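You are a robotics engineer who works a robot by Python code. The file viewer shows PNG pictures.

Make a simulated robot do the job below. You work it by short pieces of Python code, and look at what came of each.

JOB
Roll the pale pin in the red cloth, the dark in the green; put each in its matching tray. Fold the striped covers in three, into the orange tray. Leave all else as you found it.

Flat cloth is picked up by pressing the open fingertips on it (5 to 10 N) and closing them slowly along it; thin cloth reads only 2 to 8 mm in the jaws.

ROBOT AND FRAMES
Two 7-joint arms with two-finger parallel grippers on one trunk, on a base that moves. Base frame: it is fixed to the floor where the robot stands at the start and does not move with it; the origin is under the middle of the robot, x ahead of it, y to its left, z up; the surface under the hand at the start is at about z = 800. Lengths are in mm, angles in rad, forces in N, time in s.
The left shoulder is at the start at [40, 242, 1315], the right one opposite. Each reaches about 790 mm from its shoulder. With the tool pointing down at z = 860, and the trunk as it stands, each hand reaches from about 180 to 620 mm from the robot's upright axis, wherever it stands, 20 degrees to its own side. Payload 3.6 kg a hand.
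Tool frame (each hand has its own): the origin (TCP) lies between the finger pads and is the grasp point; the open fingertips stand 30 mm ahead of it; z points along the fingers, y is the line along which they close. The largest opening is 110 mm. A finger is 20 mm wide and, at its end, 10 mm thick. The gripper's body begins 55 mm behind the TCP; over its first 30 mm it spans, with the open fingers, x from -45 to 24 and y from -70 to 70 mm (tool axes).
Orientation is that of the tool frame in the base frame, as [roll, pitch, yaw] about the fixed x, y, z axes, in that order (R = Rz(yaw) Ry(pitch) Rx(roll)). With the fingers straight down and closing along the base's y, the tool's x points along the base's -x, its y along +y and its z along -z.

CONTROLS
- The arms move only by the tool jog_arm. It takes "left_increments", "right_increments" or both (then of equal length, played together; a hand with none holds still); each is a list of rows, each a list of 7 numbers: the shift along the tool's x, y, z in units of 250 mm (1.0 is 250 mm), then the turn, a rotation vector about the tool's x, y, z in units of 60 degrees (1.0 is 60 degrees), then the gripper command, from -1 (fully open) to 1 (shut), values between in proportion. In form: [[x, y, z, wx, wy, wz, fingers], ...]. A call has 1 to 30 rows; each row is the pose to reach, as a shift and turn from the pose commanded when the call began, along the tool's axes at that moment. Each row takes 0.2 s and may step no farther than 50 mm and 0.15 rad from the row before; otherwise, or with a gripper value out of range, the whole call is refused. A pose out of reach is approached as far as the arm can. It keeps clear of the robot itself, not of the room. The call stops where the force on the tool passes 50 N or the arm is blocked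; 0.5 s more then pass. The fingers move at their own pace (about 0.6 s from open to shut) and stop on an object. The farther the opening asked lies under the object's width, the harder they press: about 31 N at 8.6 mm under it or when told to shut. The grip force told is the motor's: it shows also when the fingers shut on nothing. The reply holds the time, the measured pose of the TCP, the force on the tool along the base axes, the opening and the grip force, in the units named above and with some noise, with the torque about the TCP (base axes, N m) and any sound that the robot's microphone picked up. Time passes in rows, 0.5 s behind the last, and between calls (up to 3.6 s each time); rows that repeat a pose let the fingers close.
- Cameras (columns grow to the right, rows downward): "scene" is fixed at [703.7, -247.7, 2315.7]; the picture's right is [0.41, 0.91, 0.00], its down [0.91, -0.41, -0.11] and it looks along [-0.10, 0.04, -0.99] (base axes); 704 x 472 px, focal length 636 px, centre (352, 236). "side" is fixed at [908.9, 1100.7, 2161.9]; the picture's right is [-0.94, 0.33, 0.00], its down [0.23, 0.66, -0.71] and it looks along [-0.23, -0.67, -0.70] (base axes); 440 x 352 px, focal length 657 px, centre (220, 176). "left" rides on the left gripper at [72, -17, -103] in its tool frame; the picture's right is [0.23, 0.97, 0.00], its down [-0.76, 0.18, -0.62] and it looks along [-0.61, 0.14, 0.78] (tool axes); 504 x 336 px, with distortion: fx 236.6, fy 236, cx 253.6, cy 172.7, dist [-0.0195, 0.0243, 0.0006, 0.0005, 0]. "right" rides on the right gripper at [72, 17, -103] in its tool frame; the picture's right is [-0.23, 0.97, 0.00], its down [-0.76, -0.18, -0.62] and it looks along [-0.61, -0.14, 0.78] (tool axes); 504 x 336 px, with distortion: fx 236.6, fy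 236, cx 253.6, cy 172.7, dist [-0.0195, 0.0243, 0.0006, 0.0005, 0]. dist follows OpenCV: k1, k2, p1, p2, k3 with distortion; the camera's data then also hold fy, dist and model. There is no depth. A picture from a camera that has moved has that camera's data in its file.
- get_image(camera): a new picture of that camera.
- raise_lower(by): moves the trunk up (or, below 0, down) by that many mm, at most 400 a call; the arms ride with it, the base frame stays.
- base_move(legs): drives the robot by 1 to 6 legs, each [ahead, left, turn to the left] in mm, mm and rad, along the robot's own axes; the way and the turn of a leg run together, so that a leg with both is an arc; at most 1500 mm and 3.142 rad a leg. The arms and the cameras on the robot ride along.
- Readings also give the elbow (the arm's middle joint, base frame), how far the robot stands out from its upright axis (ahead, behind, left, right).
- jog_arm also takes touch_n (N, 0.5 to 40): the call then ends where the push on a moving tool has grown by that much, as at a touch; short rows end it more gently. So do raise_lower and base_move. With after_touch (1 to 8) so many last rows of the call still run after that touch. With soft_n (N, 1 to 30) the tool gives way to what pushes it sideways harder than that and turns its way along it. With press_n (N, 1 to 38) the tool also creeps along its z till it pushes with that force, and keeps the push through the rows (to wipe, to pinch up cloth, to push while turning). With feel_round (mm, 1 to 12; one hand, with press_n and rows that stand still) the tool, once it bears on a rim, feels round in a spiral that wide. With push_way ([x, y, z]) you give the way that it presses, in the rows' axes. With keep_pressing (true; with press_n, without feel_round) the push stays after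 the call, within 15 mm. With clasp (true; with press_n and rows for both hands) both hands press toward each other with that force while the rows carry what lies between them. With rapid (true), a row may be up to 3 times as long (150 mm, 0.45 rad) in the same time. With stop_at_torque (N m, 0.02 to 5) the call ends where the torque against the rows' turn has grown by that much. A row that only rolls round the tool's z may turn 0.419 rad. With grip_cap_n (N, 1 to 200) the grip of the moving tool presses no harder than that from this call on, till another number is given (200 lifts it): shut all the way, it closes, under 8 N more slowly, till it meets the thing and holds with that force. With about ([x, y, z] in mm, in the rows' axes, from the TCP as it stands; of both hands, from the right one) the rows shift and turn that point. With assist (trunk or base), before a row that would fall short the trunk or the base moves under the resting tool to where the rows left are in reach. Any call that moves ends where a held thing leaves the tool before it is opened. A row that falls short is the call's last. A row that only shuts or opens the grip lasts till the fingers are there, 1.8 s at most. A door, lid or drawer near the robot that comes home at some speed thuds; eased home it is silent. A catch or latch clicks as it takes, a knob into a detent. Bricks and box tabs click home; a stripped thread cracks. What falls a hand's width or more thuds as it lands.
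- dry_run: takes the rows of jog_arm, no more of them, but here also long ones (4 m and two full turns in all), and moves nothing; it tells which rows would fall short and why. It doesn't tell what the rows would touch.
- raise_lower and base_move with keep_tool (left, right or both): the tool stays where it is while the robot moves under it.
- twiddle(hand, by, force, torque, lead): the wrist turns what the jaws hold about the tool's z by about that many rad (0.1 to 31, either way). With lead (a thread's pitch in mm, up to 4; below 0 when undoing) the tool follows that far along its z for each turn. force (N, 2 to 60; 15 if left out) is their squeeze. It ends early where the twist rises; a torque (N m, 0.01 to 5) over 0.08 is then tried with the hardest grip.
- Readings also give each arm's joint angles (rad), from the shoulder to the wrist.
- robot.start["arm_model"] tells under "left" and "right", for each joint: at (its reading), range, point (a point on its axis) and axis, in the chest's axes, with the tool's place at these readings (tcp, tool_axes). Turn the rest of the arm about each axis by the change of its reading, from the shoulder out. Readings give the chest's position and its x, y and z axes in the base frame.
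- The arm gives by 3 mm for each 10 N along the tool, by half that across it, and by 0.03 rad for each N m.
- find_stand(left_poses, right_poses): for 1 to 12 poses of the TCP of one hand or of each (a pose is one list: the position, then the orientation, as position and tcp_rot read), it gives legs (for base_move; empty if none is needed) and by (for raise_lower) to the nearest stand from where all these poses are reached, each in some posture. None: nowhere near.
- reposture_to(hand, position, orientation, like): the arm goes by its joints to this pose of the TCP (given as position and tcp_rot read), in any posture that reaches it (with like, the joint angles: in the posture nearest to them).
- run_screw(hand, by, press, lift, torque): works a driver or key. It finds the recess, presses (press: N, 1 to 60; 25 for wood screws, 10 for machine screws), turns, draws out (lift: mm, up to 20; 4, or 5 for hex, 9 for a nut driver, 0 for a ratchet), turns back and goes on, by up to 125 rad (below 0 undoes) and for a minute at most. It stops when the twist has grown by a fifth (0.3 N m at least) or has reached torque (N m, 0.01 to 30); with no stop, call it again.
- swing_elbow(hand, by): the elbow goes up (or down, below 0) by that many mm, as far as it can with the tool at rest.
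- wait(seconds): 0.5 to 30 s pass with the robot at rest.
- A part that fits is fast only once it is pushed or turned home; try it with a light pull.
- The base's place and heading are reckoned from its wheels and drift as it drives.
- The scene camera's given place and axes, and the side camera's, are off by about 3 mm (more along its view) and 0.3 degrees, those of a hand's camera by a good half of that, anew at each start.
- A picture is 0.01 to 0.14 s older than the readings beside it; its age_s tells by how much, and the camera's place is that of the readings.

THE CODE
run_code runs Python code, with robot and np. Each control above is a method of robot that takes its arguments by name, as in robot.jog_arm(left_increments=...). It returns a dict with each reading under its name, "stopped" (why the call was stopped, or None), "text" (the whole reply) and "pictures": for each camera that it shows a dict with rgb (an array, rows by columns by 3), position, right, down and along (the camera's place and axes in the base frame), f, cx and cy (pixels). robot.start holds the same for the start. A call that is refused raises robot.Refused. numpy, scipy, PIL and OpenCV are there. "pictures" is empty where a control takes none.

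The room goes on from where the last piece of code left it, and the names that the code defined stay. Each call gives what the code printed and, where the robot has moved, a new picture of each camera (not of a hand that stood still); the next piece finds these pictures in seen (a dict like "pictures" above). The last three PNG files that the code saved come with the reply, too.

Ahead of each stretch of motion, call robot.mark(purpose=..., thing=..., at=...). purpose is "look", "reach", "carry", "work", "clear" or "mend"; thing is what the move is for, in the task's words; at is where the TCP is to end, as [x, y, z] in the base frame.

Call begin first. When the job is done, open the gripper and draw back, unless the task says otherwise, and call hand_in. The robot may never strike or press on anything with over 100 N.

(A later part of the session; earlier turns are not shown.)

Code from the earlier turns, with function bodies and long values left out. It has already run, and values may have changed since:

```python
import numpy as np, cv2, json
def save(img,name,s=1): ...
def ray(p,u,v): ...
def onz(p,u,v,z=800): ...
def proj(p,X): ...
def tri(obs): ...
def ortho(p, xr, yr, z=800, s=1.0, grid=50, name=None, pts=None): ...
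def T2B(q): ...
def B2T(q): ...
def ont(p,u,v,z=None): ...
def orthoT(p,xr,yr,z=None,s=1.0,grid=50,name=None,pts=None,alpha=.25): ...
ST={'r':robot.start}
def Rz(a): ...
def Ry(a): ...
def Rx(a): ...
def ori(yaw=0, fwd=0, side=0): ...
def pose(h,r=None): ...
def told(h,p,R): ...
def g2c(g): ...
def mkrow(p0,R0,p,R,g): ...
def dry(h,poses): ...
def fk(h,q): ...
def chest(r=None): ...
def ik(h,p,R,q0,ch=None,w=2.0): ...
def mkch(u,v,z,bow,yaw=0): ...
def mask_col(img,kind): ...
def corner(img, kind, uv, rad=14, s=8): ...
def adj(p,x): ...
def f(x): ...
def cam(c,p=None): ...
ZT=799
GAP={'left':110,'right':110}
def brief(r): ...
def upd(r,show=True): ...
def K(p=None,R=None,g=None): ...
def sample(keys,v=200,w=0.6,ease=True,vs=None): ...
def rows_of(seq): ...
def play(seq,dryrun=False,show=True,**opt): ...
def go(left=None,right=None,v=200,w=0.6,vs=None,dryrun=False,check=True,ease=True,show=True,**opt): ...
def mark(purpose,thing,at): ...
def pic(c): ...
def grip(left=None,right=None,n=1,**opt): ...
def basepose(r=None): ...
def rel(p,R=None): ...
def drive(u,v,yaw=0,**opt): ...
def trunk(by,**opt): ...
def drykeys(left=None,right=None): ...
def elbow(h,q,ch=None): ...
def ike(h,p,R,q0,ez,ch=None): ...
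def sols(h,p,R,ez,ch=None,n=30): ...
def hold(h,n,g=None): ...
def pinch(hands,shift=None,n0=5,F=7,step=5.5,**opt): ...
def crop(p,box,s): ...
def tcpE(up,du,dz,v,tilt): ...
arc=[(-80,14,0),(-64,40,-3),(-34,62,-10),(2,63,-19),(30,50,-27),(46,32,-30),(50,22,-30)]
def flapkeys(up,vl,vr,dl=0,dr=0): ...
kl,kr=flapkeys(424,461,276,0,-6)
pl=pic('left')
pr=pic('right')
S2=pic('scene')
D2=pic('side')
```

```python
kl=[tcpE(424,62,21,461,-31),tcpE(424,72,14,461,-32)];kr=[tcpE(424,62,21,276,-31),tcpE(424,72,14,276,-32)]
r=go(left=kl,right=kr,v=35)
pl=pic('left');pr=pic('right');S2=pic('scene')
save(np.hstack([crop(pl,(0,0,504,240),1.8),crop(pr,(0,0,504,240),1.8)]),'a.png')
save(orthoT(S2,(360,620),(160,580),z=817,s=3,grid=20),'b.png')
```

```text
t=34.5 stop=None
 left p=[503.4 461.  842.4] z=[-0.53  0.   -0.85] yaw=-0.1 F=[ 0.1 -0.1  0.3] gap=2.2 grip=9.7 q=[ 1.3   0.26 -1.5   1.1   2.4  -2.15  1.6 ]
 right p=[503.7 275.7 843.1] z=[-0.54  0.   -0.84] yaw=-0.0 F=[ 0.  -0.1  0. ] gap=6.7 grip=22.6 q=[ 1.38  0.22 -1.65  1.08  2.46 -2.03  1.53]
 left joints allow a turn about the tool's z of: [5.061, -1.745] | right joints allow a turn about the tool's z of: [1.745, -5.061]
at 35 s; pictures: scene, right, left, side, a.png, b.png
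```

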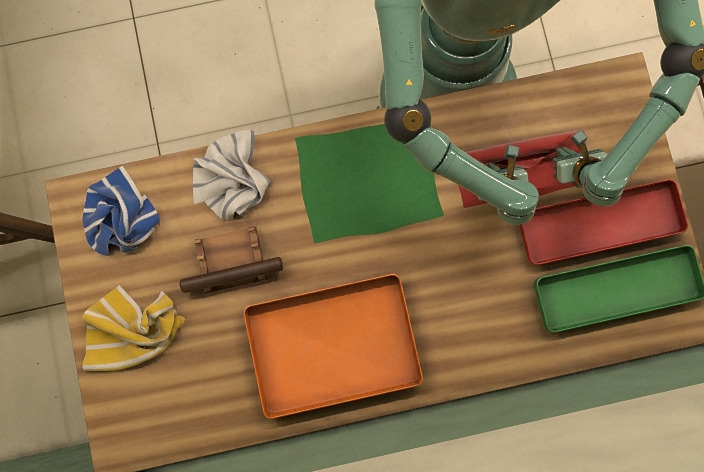

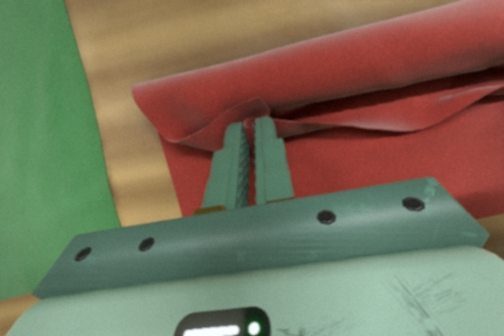

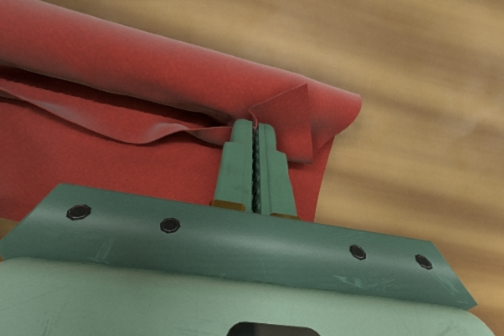

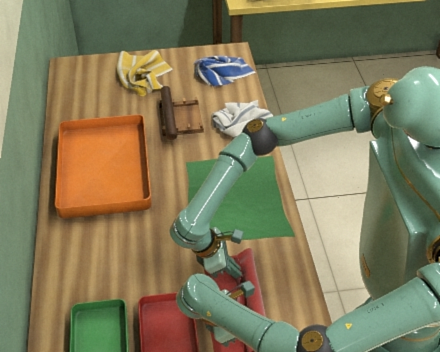

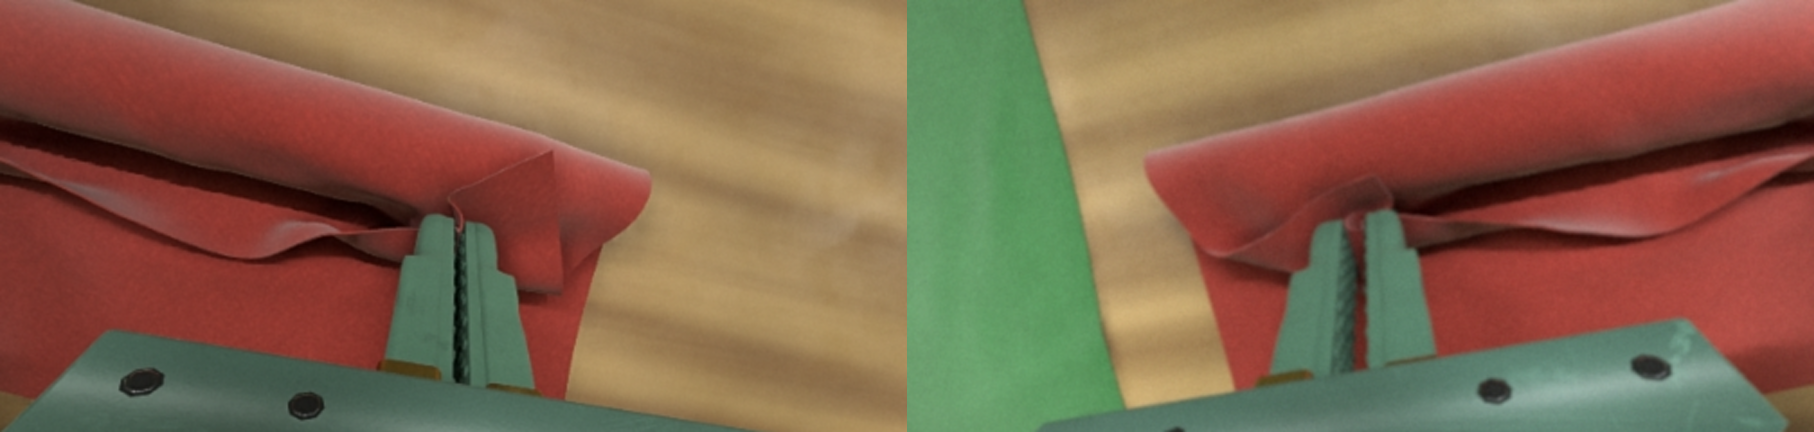

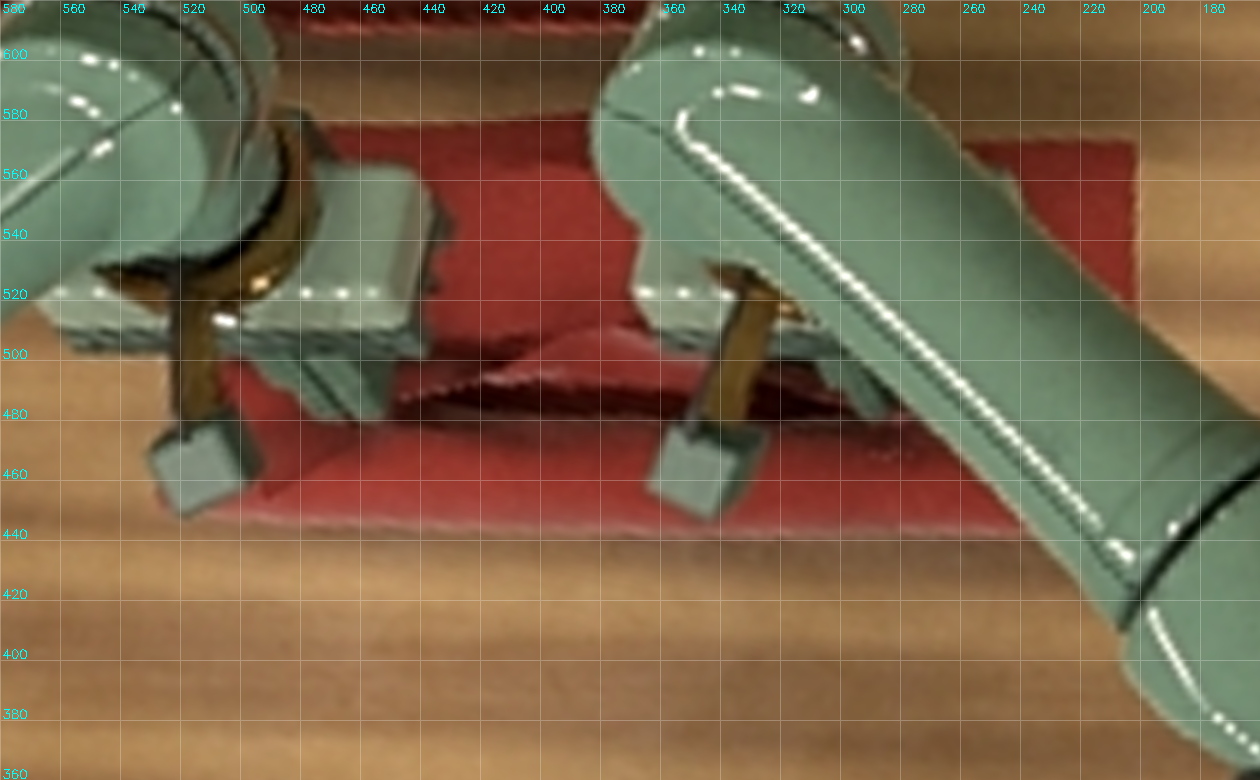

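```python
def cat(*seqs):
    out={}
    for s in seqs:
        for h,L in s.items(): out.setdefault(h,[]).extend(L)
    return out
def sample_from(prev,keys,**kw):
    """sample keys starting from the end of prev"""
    global pose
    old=pose;g=dict(GAP)
    pose=lambda h,r=None:(prev[h][-1][0],prev[h][-1][1])
    for h in keys: GAP[h]=prev[h][-1][2]
    try: return sample(keys,**kw)
    finally: pose=old;GAP.update(g)
def check(seq):
    n=len(next(iter(seq.values())));idx=np.unique(np.linspace(0,n-1,min(n,30)).astype(int))
    t=robot.dry_run(**rows_of({h:[L[i] for i in idx] for h,L in seq.items()}))['text']
    if 'short' in t: raise RuntimeError(t)
s1={}
for h in('left','right'):
    p,R=pose(h);s1[h]=[(p,R,18),(p+[2,0,1],R,32)]
pL,pR=pose('left')[0],pose('right')[0]
s2=sample_from(s1,{'left':[K(pL+[12,0,18]),K((492,457,890),ori(0,-16)),K((446,452,880),ori(0))],'right':[K(pR+[12,0,18]),K((490,280,890),ori(0,-16)),K((443,284,880),ori(0))]},v=110,w=.5)
seq=cat(s1,s2);check(seq)
mark('work','red cloth',(446,452,865))
r=play(seq)
pl=pic('left');pr=pic('right');S2=pic('scene')
save(np.hstack([crop(pl,(0,0,504,240),1.8),crop(pr,(0,0,504,240),1.8)]),'a.png')
save(orthoT(S2,(360,620),(160,580),z=817,s=3,grid=20),'b.png')
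```

```text
t=37.4 stop=None
 left p=[445.7 451.9 879.9] z=[-0.  0. -1.] yaw=0.2 F=[0.1 0.1 0.5] gap=32.2 grip=0.1 q=[ 1.3   0.52 -1.51  1.96  1.8  -1.91  2.05]
 right p=[443.  284.5 879.8] z=[ 0. -0. -1.] yaw=-0.0 F=[-0.  -0.3  0.1] gap=31.8 grip=0.0 q=[ 1.44  0.48 -1.68  1.96  1.79 -1.75  2.05]
 left joints allow a turn about the tool's z of: [5.236, -1.047] | right joints allow a turn about the tool's z of: [1.047, -5.411]
at 37 s; pictures: scene, right, left, side, a.png, b.png
```

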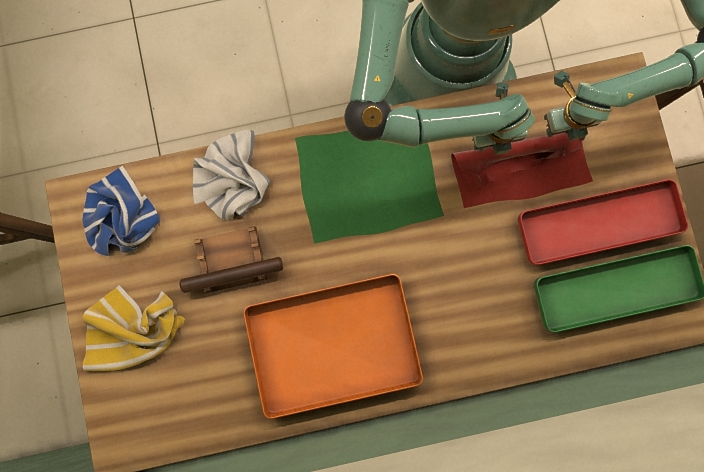

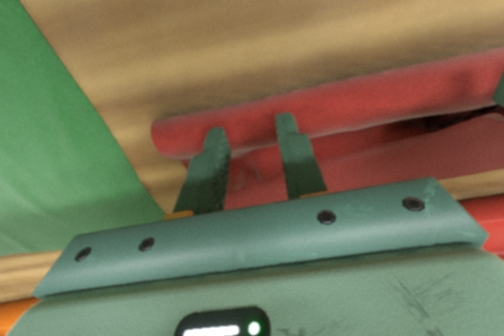

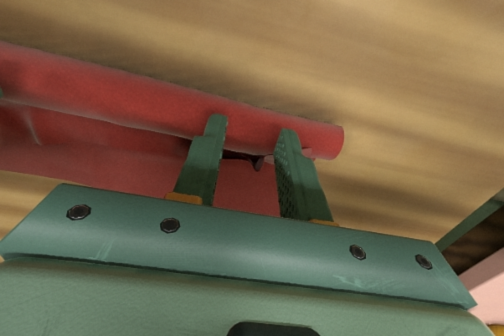

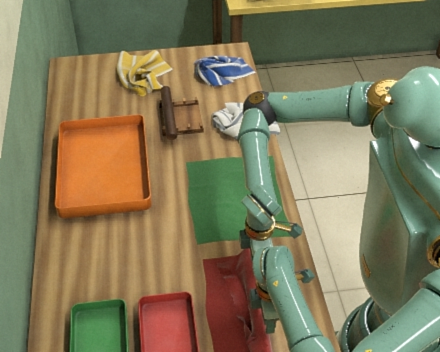

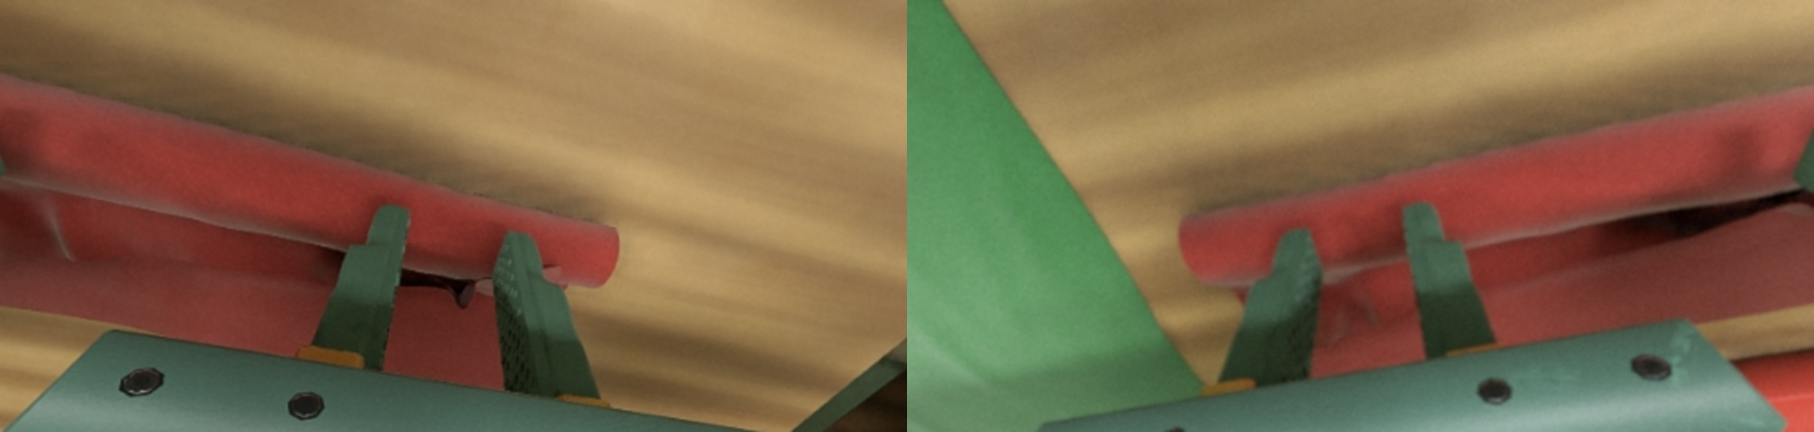

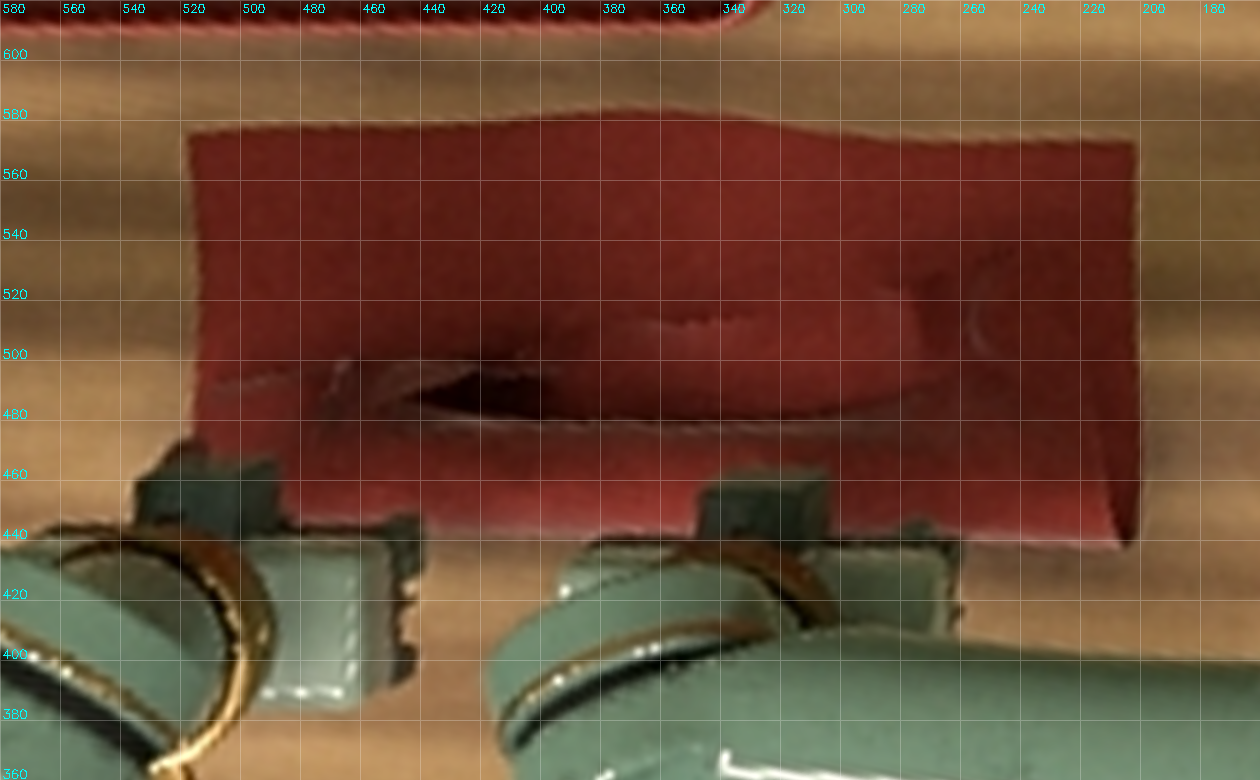

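```python
def avgpic(c,n=6):
    ps=[pic(c) for i in range(n)];p=dict(ps[0]);p['rgb']=np.mean([q['rgb'] for q in ps],0).astype(np.float32);return p
def enh(im,ch=0):
    g=im[...,ch].astype(np.float32);g=(g-cv2.GaussianBlur(g,(0,0),25))*5+128
    return np.repeat(np.clip(g,0,255).astype(np.uint8)[...,None],3,2)
def u8(im): return np.clip(im,0,255).astype(np.uint8)
t0=ST['r']['time']
S2=avgpic('scene');D2=avgpic('side')
a=orthoT(S2,(400,620),(180,560),z=803,s=2.4,grid=0);b=crop(D2,(190,235,290,352),4.5)
S2['rgb']=u8(S2['rgb']*1.5)
save(np.vstack([orthoT(S2,(400,620),(180,560),z=803,s=2.4,grid=20),enh(a)]),'a.png');save(np.hstack([u8(b*1.3),enh(b)]),'b.png',1.8)
```

```text
at 37 s; pictures: a.png, b.png
```

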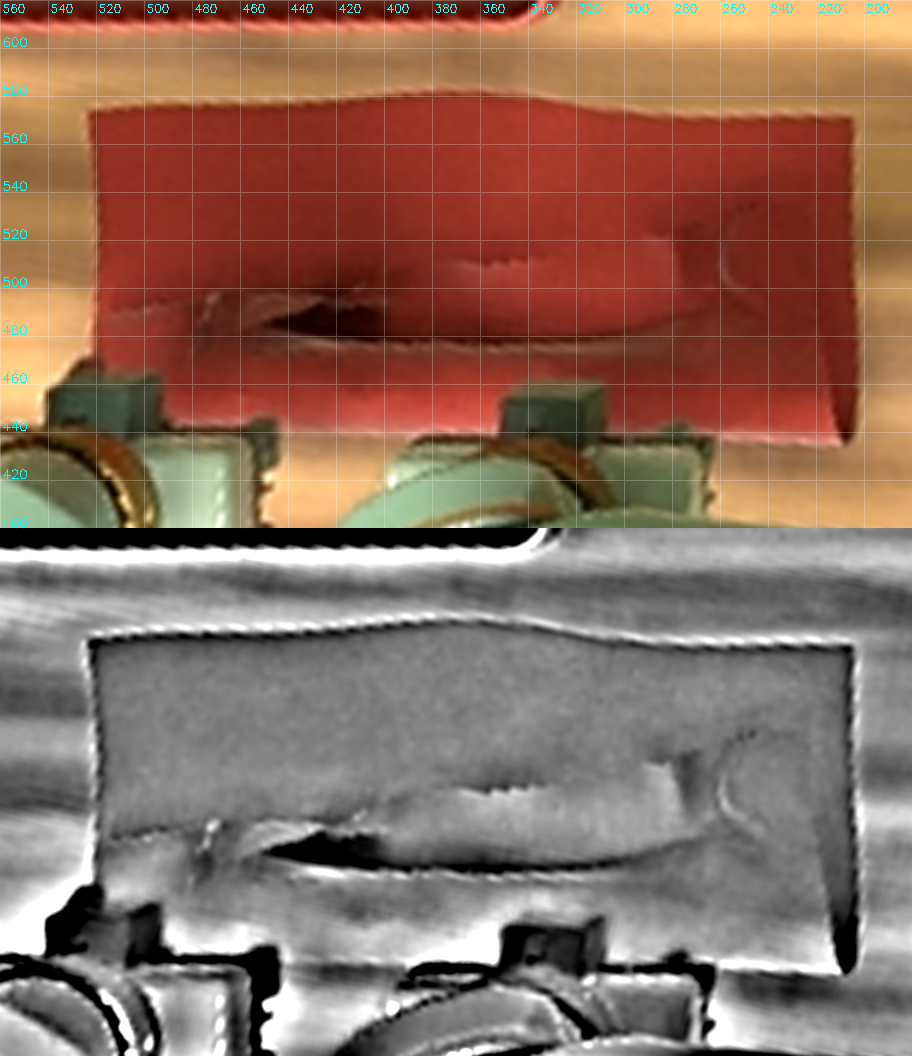

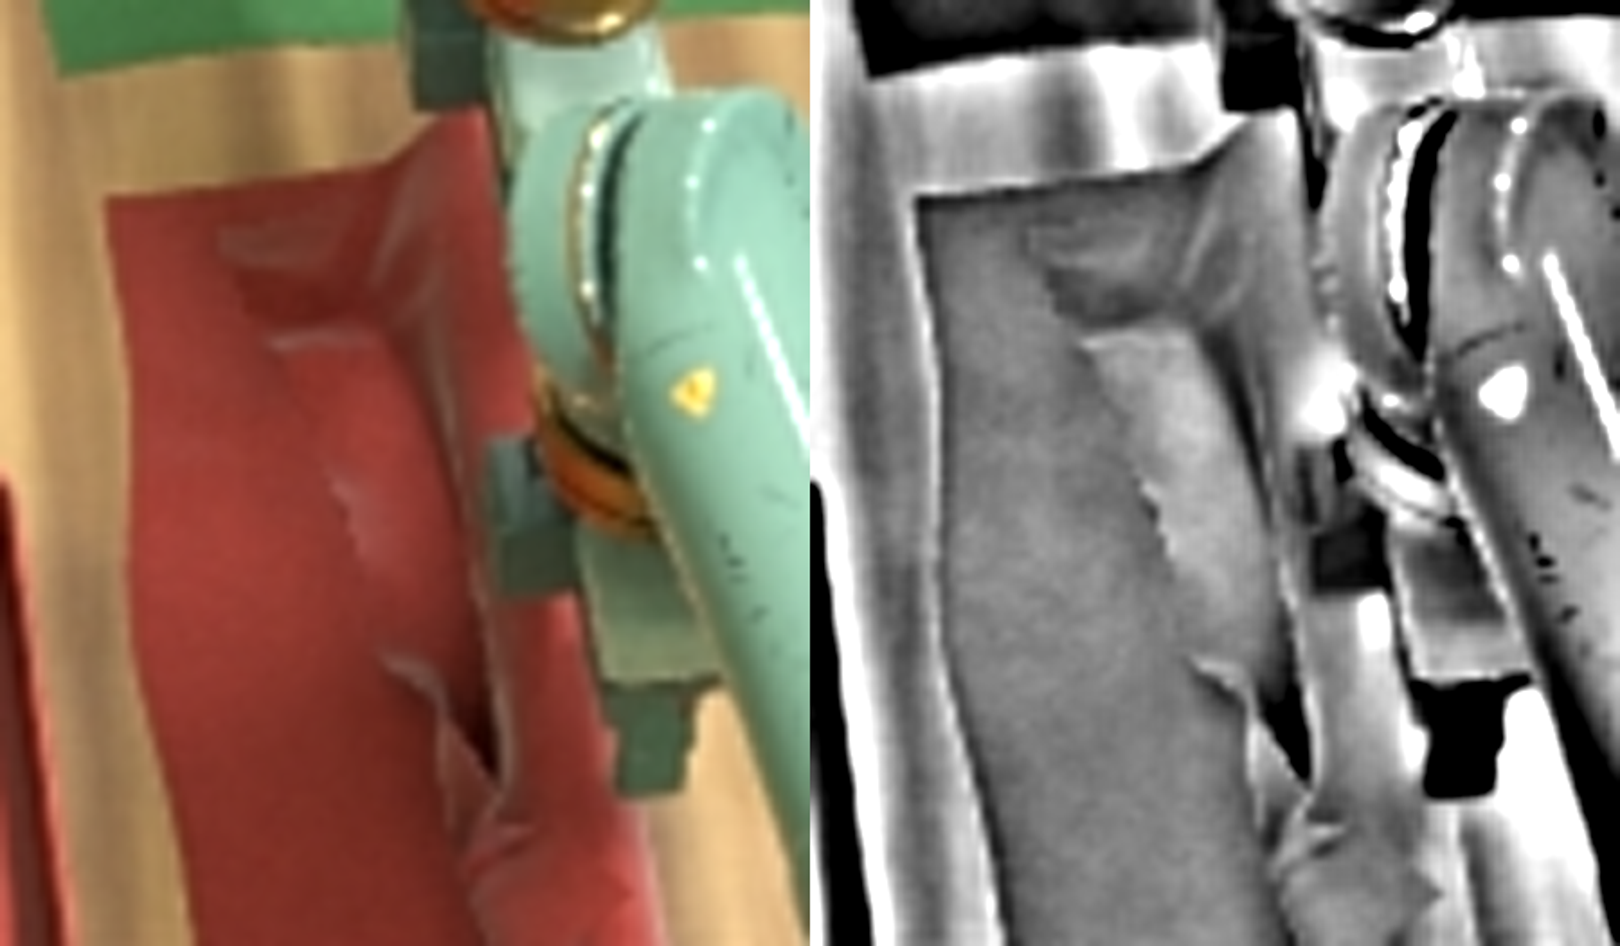

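```python
def fing(s,R):
    a=abs(s)
    if a<=10: du,dz=2*a,0
    else: ph=(a-10)/R;du,dz=a+R*np.sin(ph)+10,-R*(1-np.cos(ph))
    return np.array([np.sign(s)*du,0,dz])
def stroke(ss,R=19,F=4,n0=4,ds=3.0,hands=('left','right')):
    """hands are in touch (or just above) at contact parameter ss[0]; roll through the following values"""
    S=[ss[0]]*n0
    for a,b in zip(ss[:-1],ss[1:]):
        n=max(2,int(np.ceil(abs(b-a)/ds)));S+=list(np.linspace(a,b,n+1)[1:])
    seq={}
    for h in hands:
        p,Ro=pose(h);seq[h]=[(p+fing(s,R)-fing(ss[0],R),Ro,GAP[h]) for s in S]
    return play(seq,press_n=F)
def look(ur=(400,620),vr=(180,560)):
    global pl,pr,S2,D2
    pl=pic('left');pr=pic('right');S2=pic('scene');D2=pic('side')
    save(np.hstack([crop(pl,(0,0,504,240),1.8),crop(pr,(0,0,504,240),1.8)]),'a.png')
    S3=dict(S2);S3['rgb']=u8(S2['rgb']*1.4)
    save(orthoT(S3,ur,vr,z=817,s=3,grid=20),'b.png')
r=go(left=[K((457,451,876)),K((461,450,870))],right=[K((455,285,876)),K((459,286,870))],v=60,show=False)
r=stroke([0,-21],n0=4)
look()
```

```text
t=41.6 stop=None
 left p=[419.5 449.5 852.7] z=[-0.  0. -1.] yaw=0.1 F=[ 0.3 -0.1  0.2] gap=32.2 grip=0.0 q=[ 1.23  0.52 -1.56  2.    1.7  -1.88  2.09]
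 right p=[416.8 286.  852.1] z=[ 0. -0. -1.] yaw=0.1 F=[ 0.5 -0.2  0.2] gap=31.8 grip=0.1 q=[ 1.37  0.48 -1.72  2.    1.69 -1.72  2.1 ]
 left joints allow a turn about the tool's z of: [5.061, -0.873] | right joints allow a turn about the tool's z of: [0.873, -5.061]
at 42 s; pictures: scene, right, left, side, a.png, b.png
```

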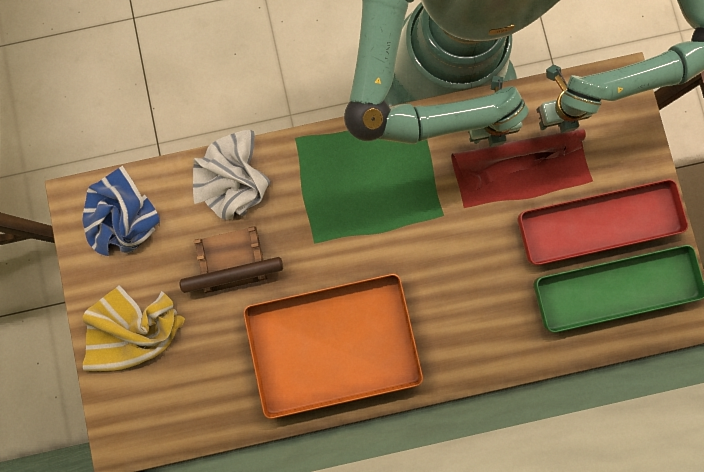

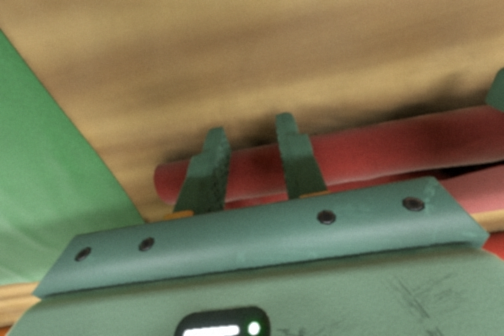

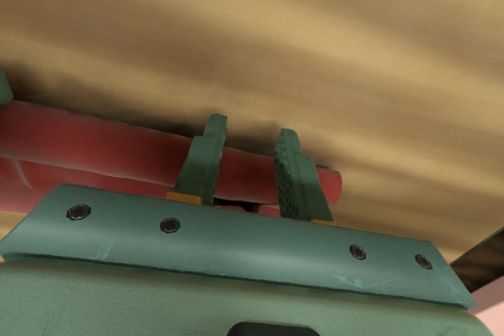

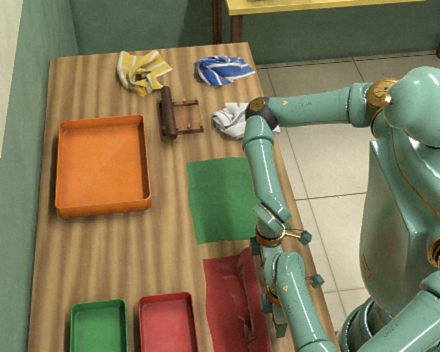

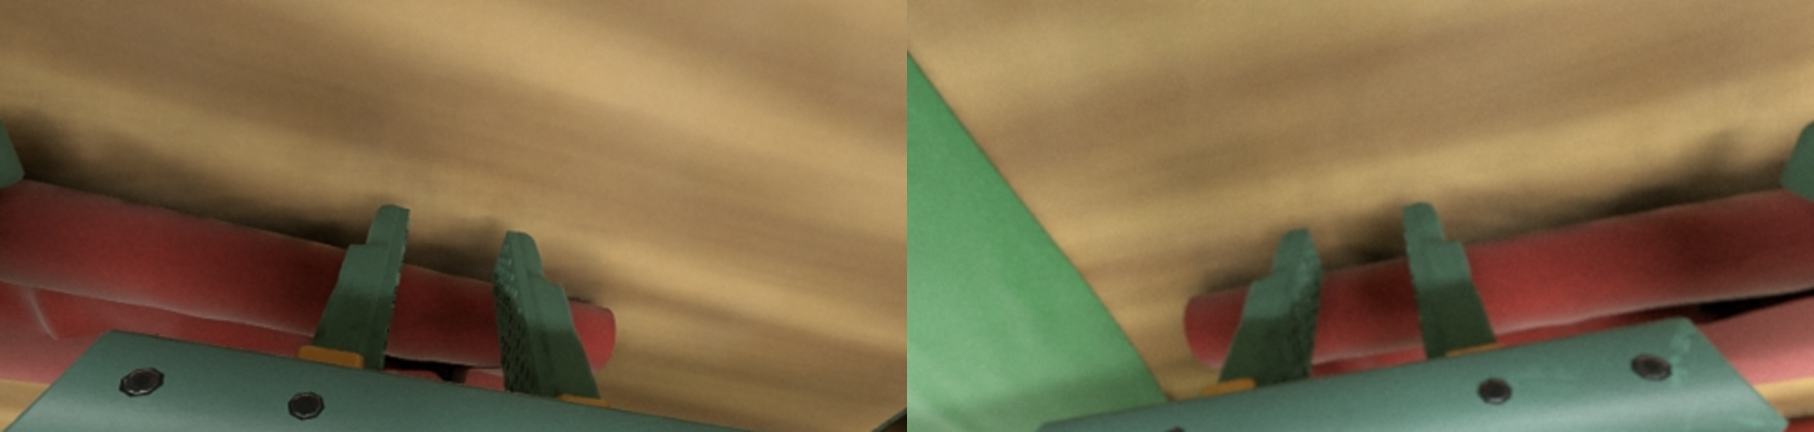

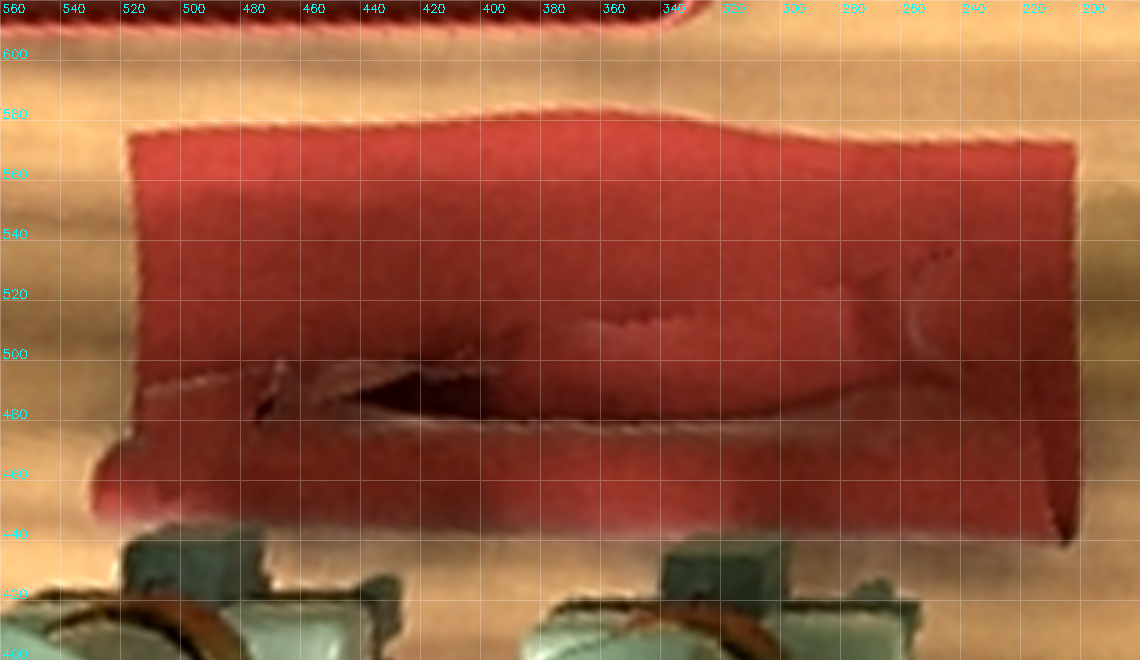

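```python
mark('mend','red cloth',(461,450,864))
r=go(left=[K((436,450,871)),K((461,450,869))],right=[K((434,286,871)),K((459,286,869))],v=70,show=False)
r=go(left=[K((461,450,857))],right=[K((459,286,857))],v=12,touch_n=3,ease=False)
```

```text
t=44.8 stop=stopped in row 6 (right hand): the force on the tool changed by as much as was asked; the commanded pose now lies on the row's line, as far along as the tool got
 left p=[460.6 450.1 860.9] z=[-0.  0. -1.] yaw=0.1 F=[0.1 0.1 1.7] gap=32.2 grip=0.4 q=[ 1.27  0.49 -1.52  1.87  1.75 -1.87  1.97]
 right p=[459.2 286.1 860.8] z=[ 0. -0. -1.] yaw=0.1 F=[-0.2 -0.2  1.8] gap=31.8 grip=0.2 q=[ 1.4   0.46 -1.68  1.86  1.76 -1.71  1.96]
 left joints allow a turn about the tool's z of: [5.061, -1.047] | right joints allow a turn about the tool's z of: [1.047, -5.061] | stopped in row 6 (right hand): the force on the tool changed by as much as was asked; the commanded pose now lies on the row's line, as far along as the tool got
at 45 s; pictures: scene, right, left, side
```

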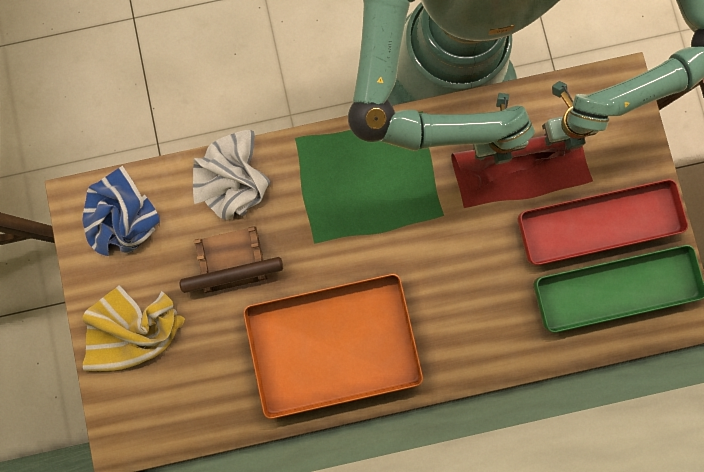

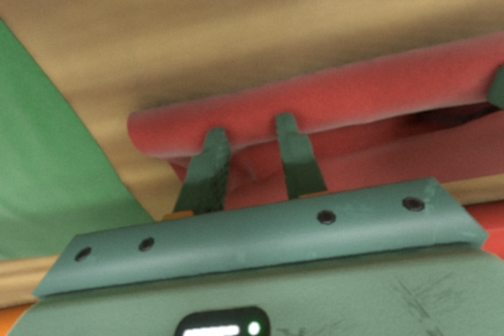

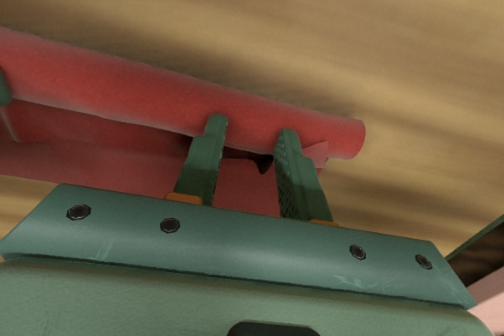

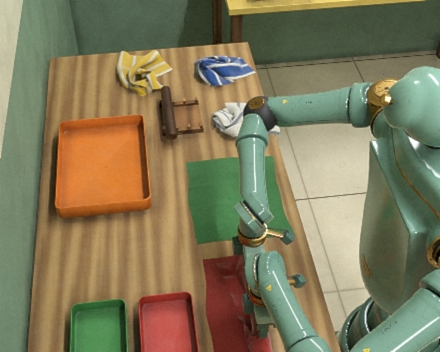

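```python
mark('work','red cloth',(420,450,858))
r=stroke([0,-19],R=17.5,n0=1)
look()
```

```text
t=46.9 stop=None
 left p=[423.3 450.  858.6] z=[-0.  0. -1.] yaw=0.1 F=[-0.8  0.5  2.1] gap=32.2 grip=0.0 q=[ 1.26  0.52 -1.56  2.    1.72 -1.87  2.09]
 right p=[421.  286.3 859.4] z=[ 0.   -0.01 -1.  ] yaw=0.1 F=[-0.3 -0.2  3.4] gap=31.8 grip=0.4 q=[ 1.4   0.48 -1.72  2.    1.72 -1.72  2.09]
 left joints allow a turn about the tool's z of: [5.061, -0.873] | right joints allow a turn about the tool's z of: [0.873, -5.061]
at 47 s; pictures: scene, right, left, side, a.png, b.png
```

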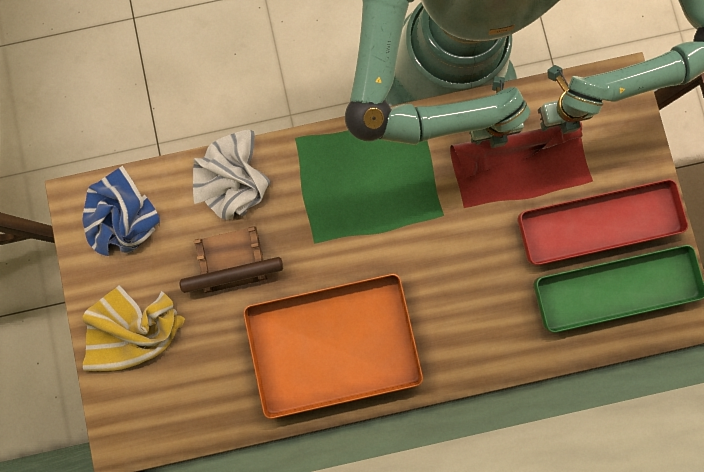

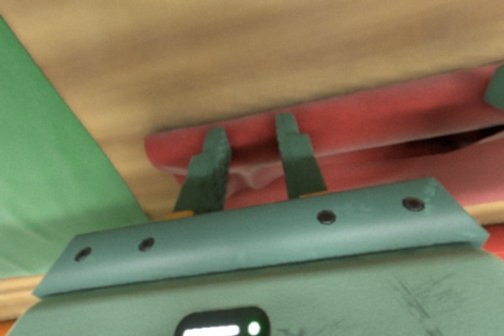

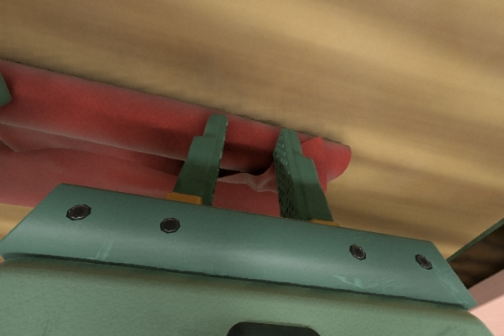

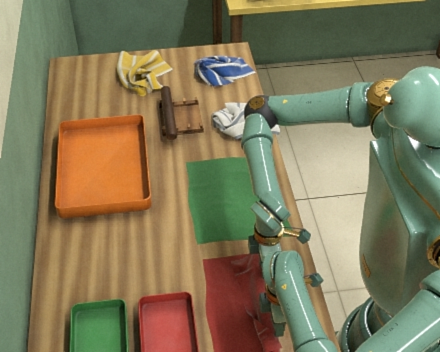

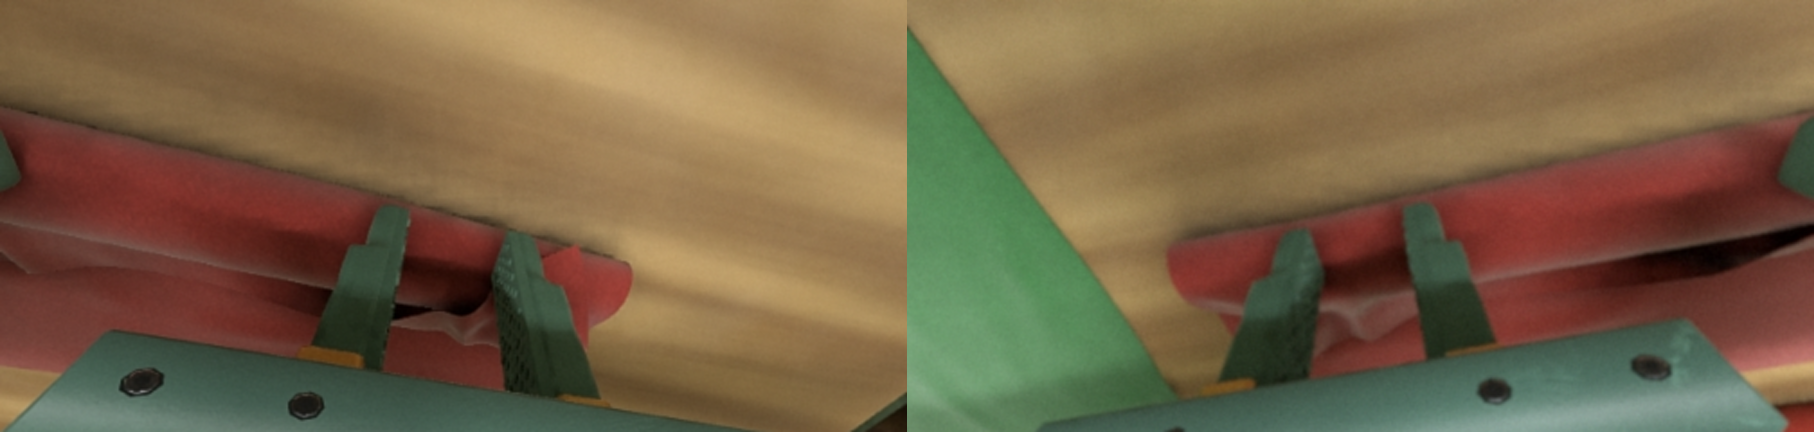

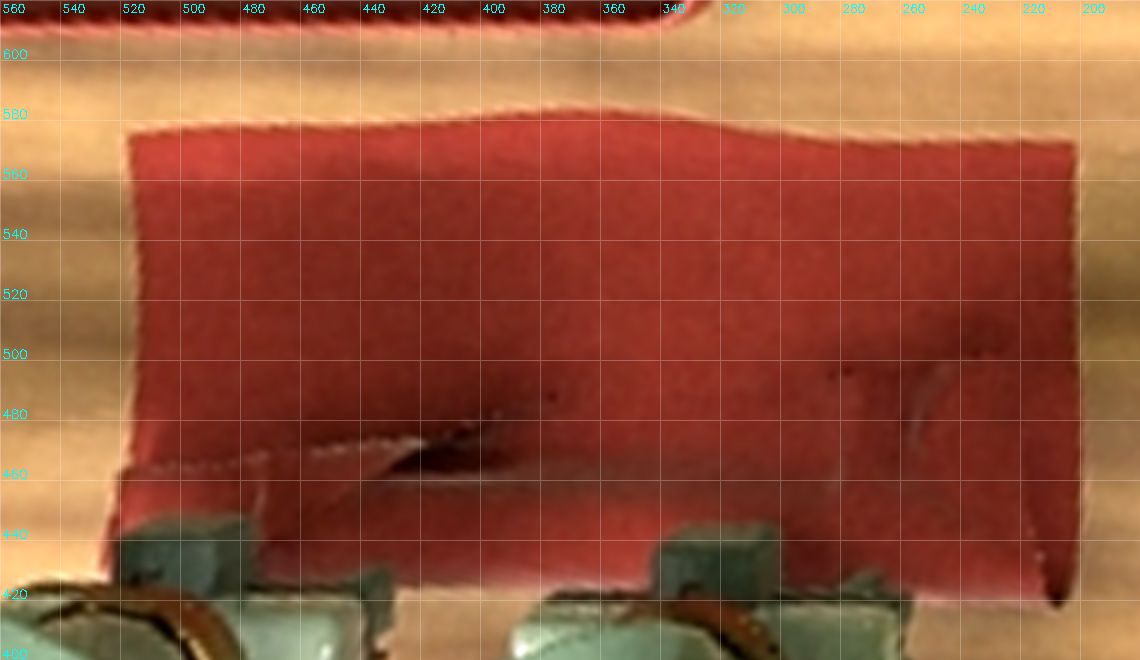

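```python
mark('work','red cloth',(503,450,858))
r=stroke([-19,22],R=17.5,n0=1)
look()
```

```text
t=50.4 stop=None
 left p=[503.7 450.1 857.5] z=[-0.01  0.01 -1.  ] yaw=0.1 F=[-0.2  0.5  0.2] gap=32.2 grip=0.0 q=[ 1.29  0.44 -1.49  1.69  1.76 -1.84  1.82]
 right p=[502.5 285.8 855.9] z=[-0. -0. -1.] yaw=0.1 F=[-0.2 -0.   0.1] gap=31.8 grip=0.0 q=[ 1.4   0.42 -1.65  1.68  1.78 -1.69  1.81]
 left joints allow a turn about the tool's z of: [4.887, -1.222] | right joints allow a turn about the tool's z of: [1.222, -4.887]
at 51 s; pictures: scene, right, left, side, a.png, b.png
```

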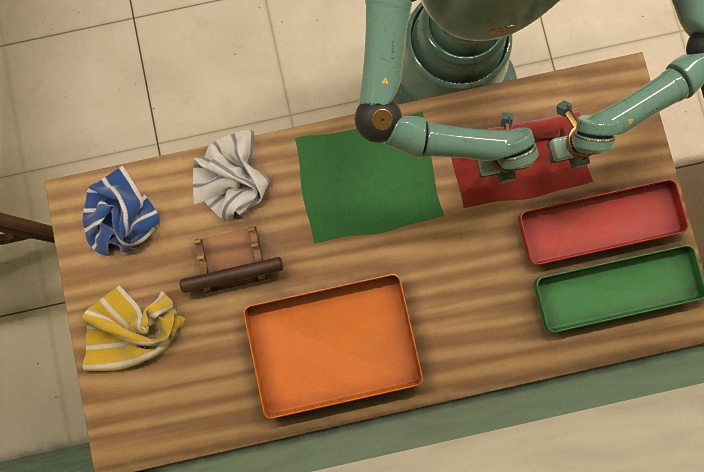

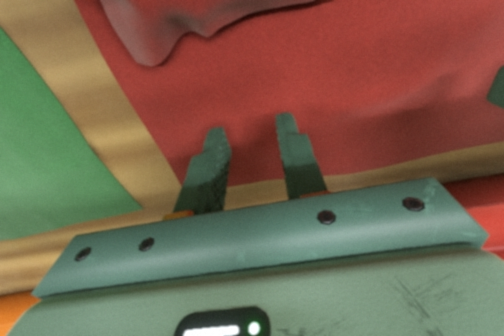

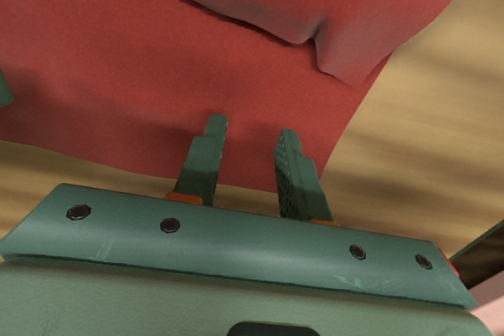

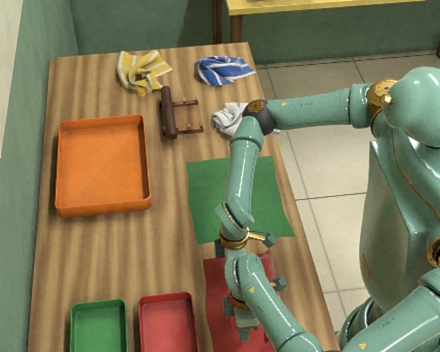

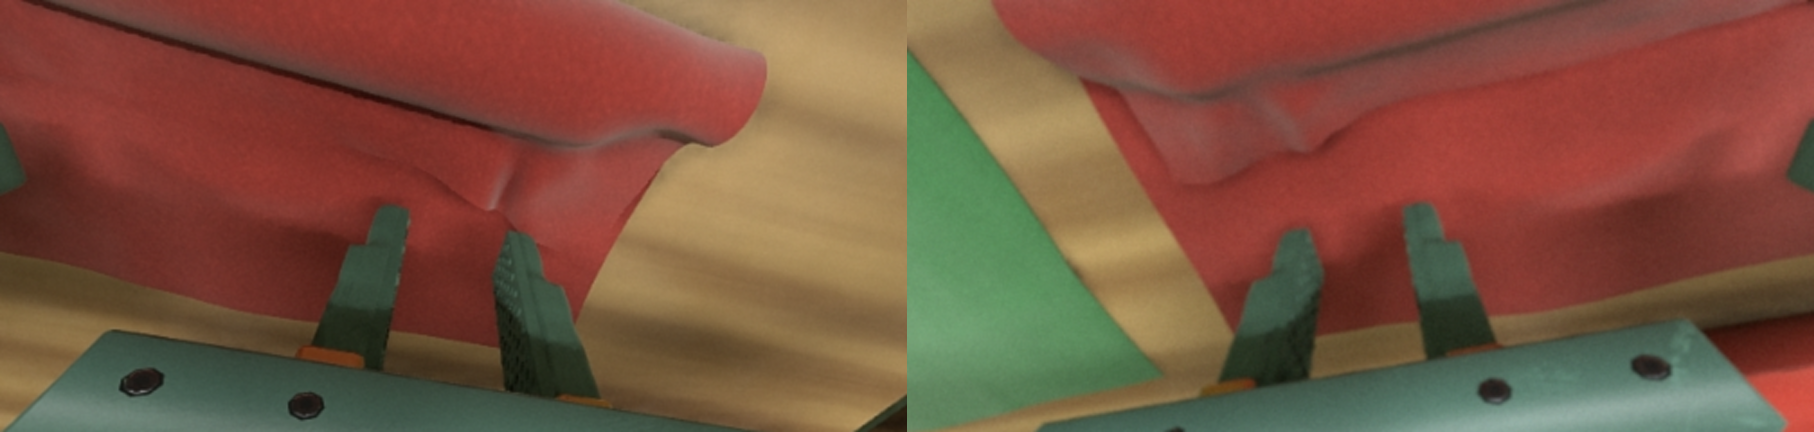

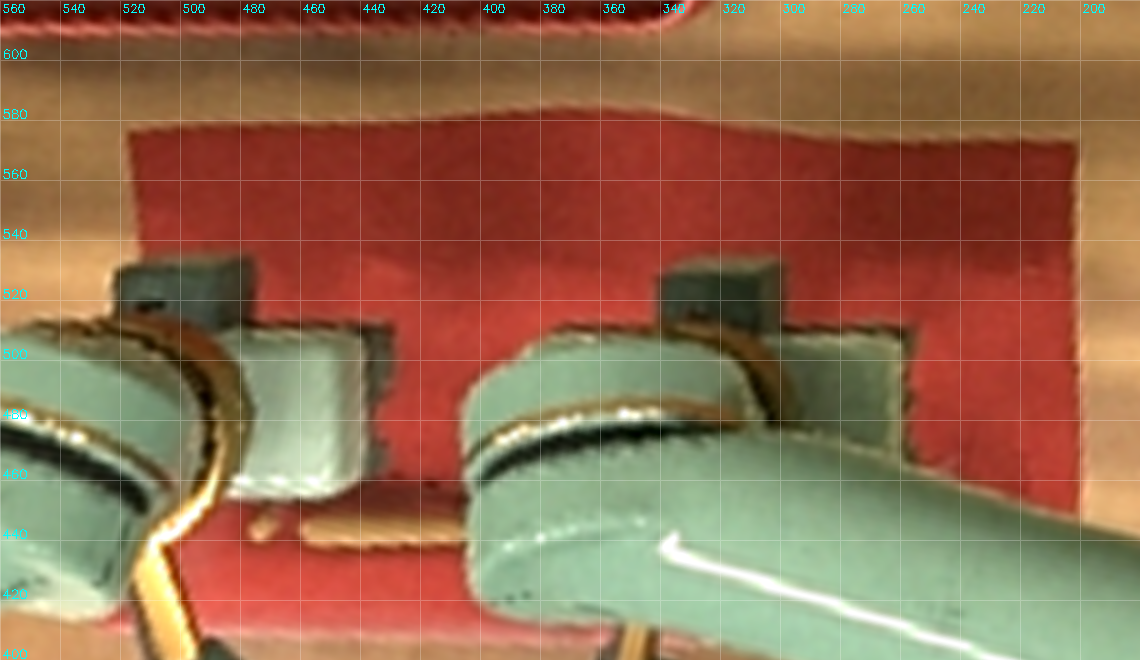

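```python
look((260,620))
```

```text
at 51 s; pictures: a.png, b.png
```

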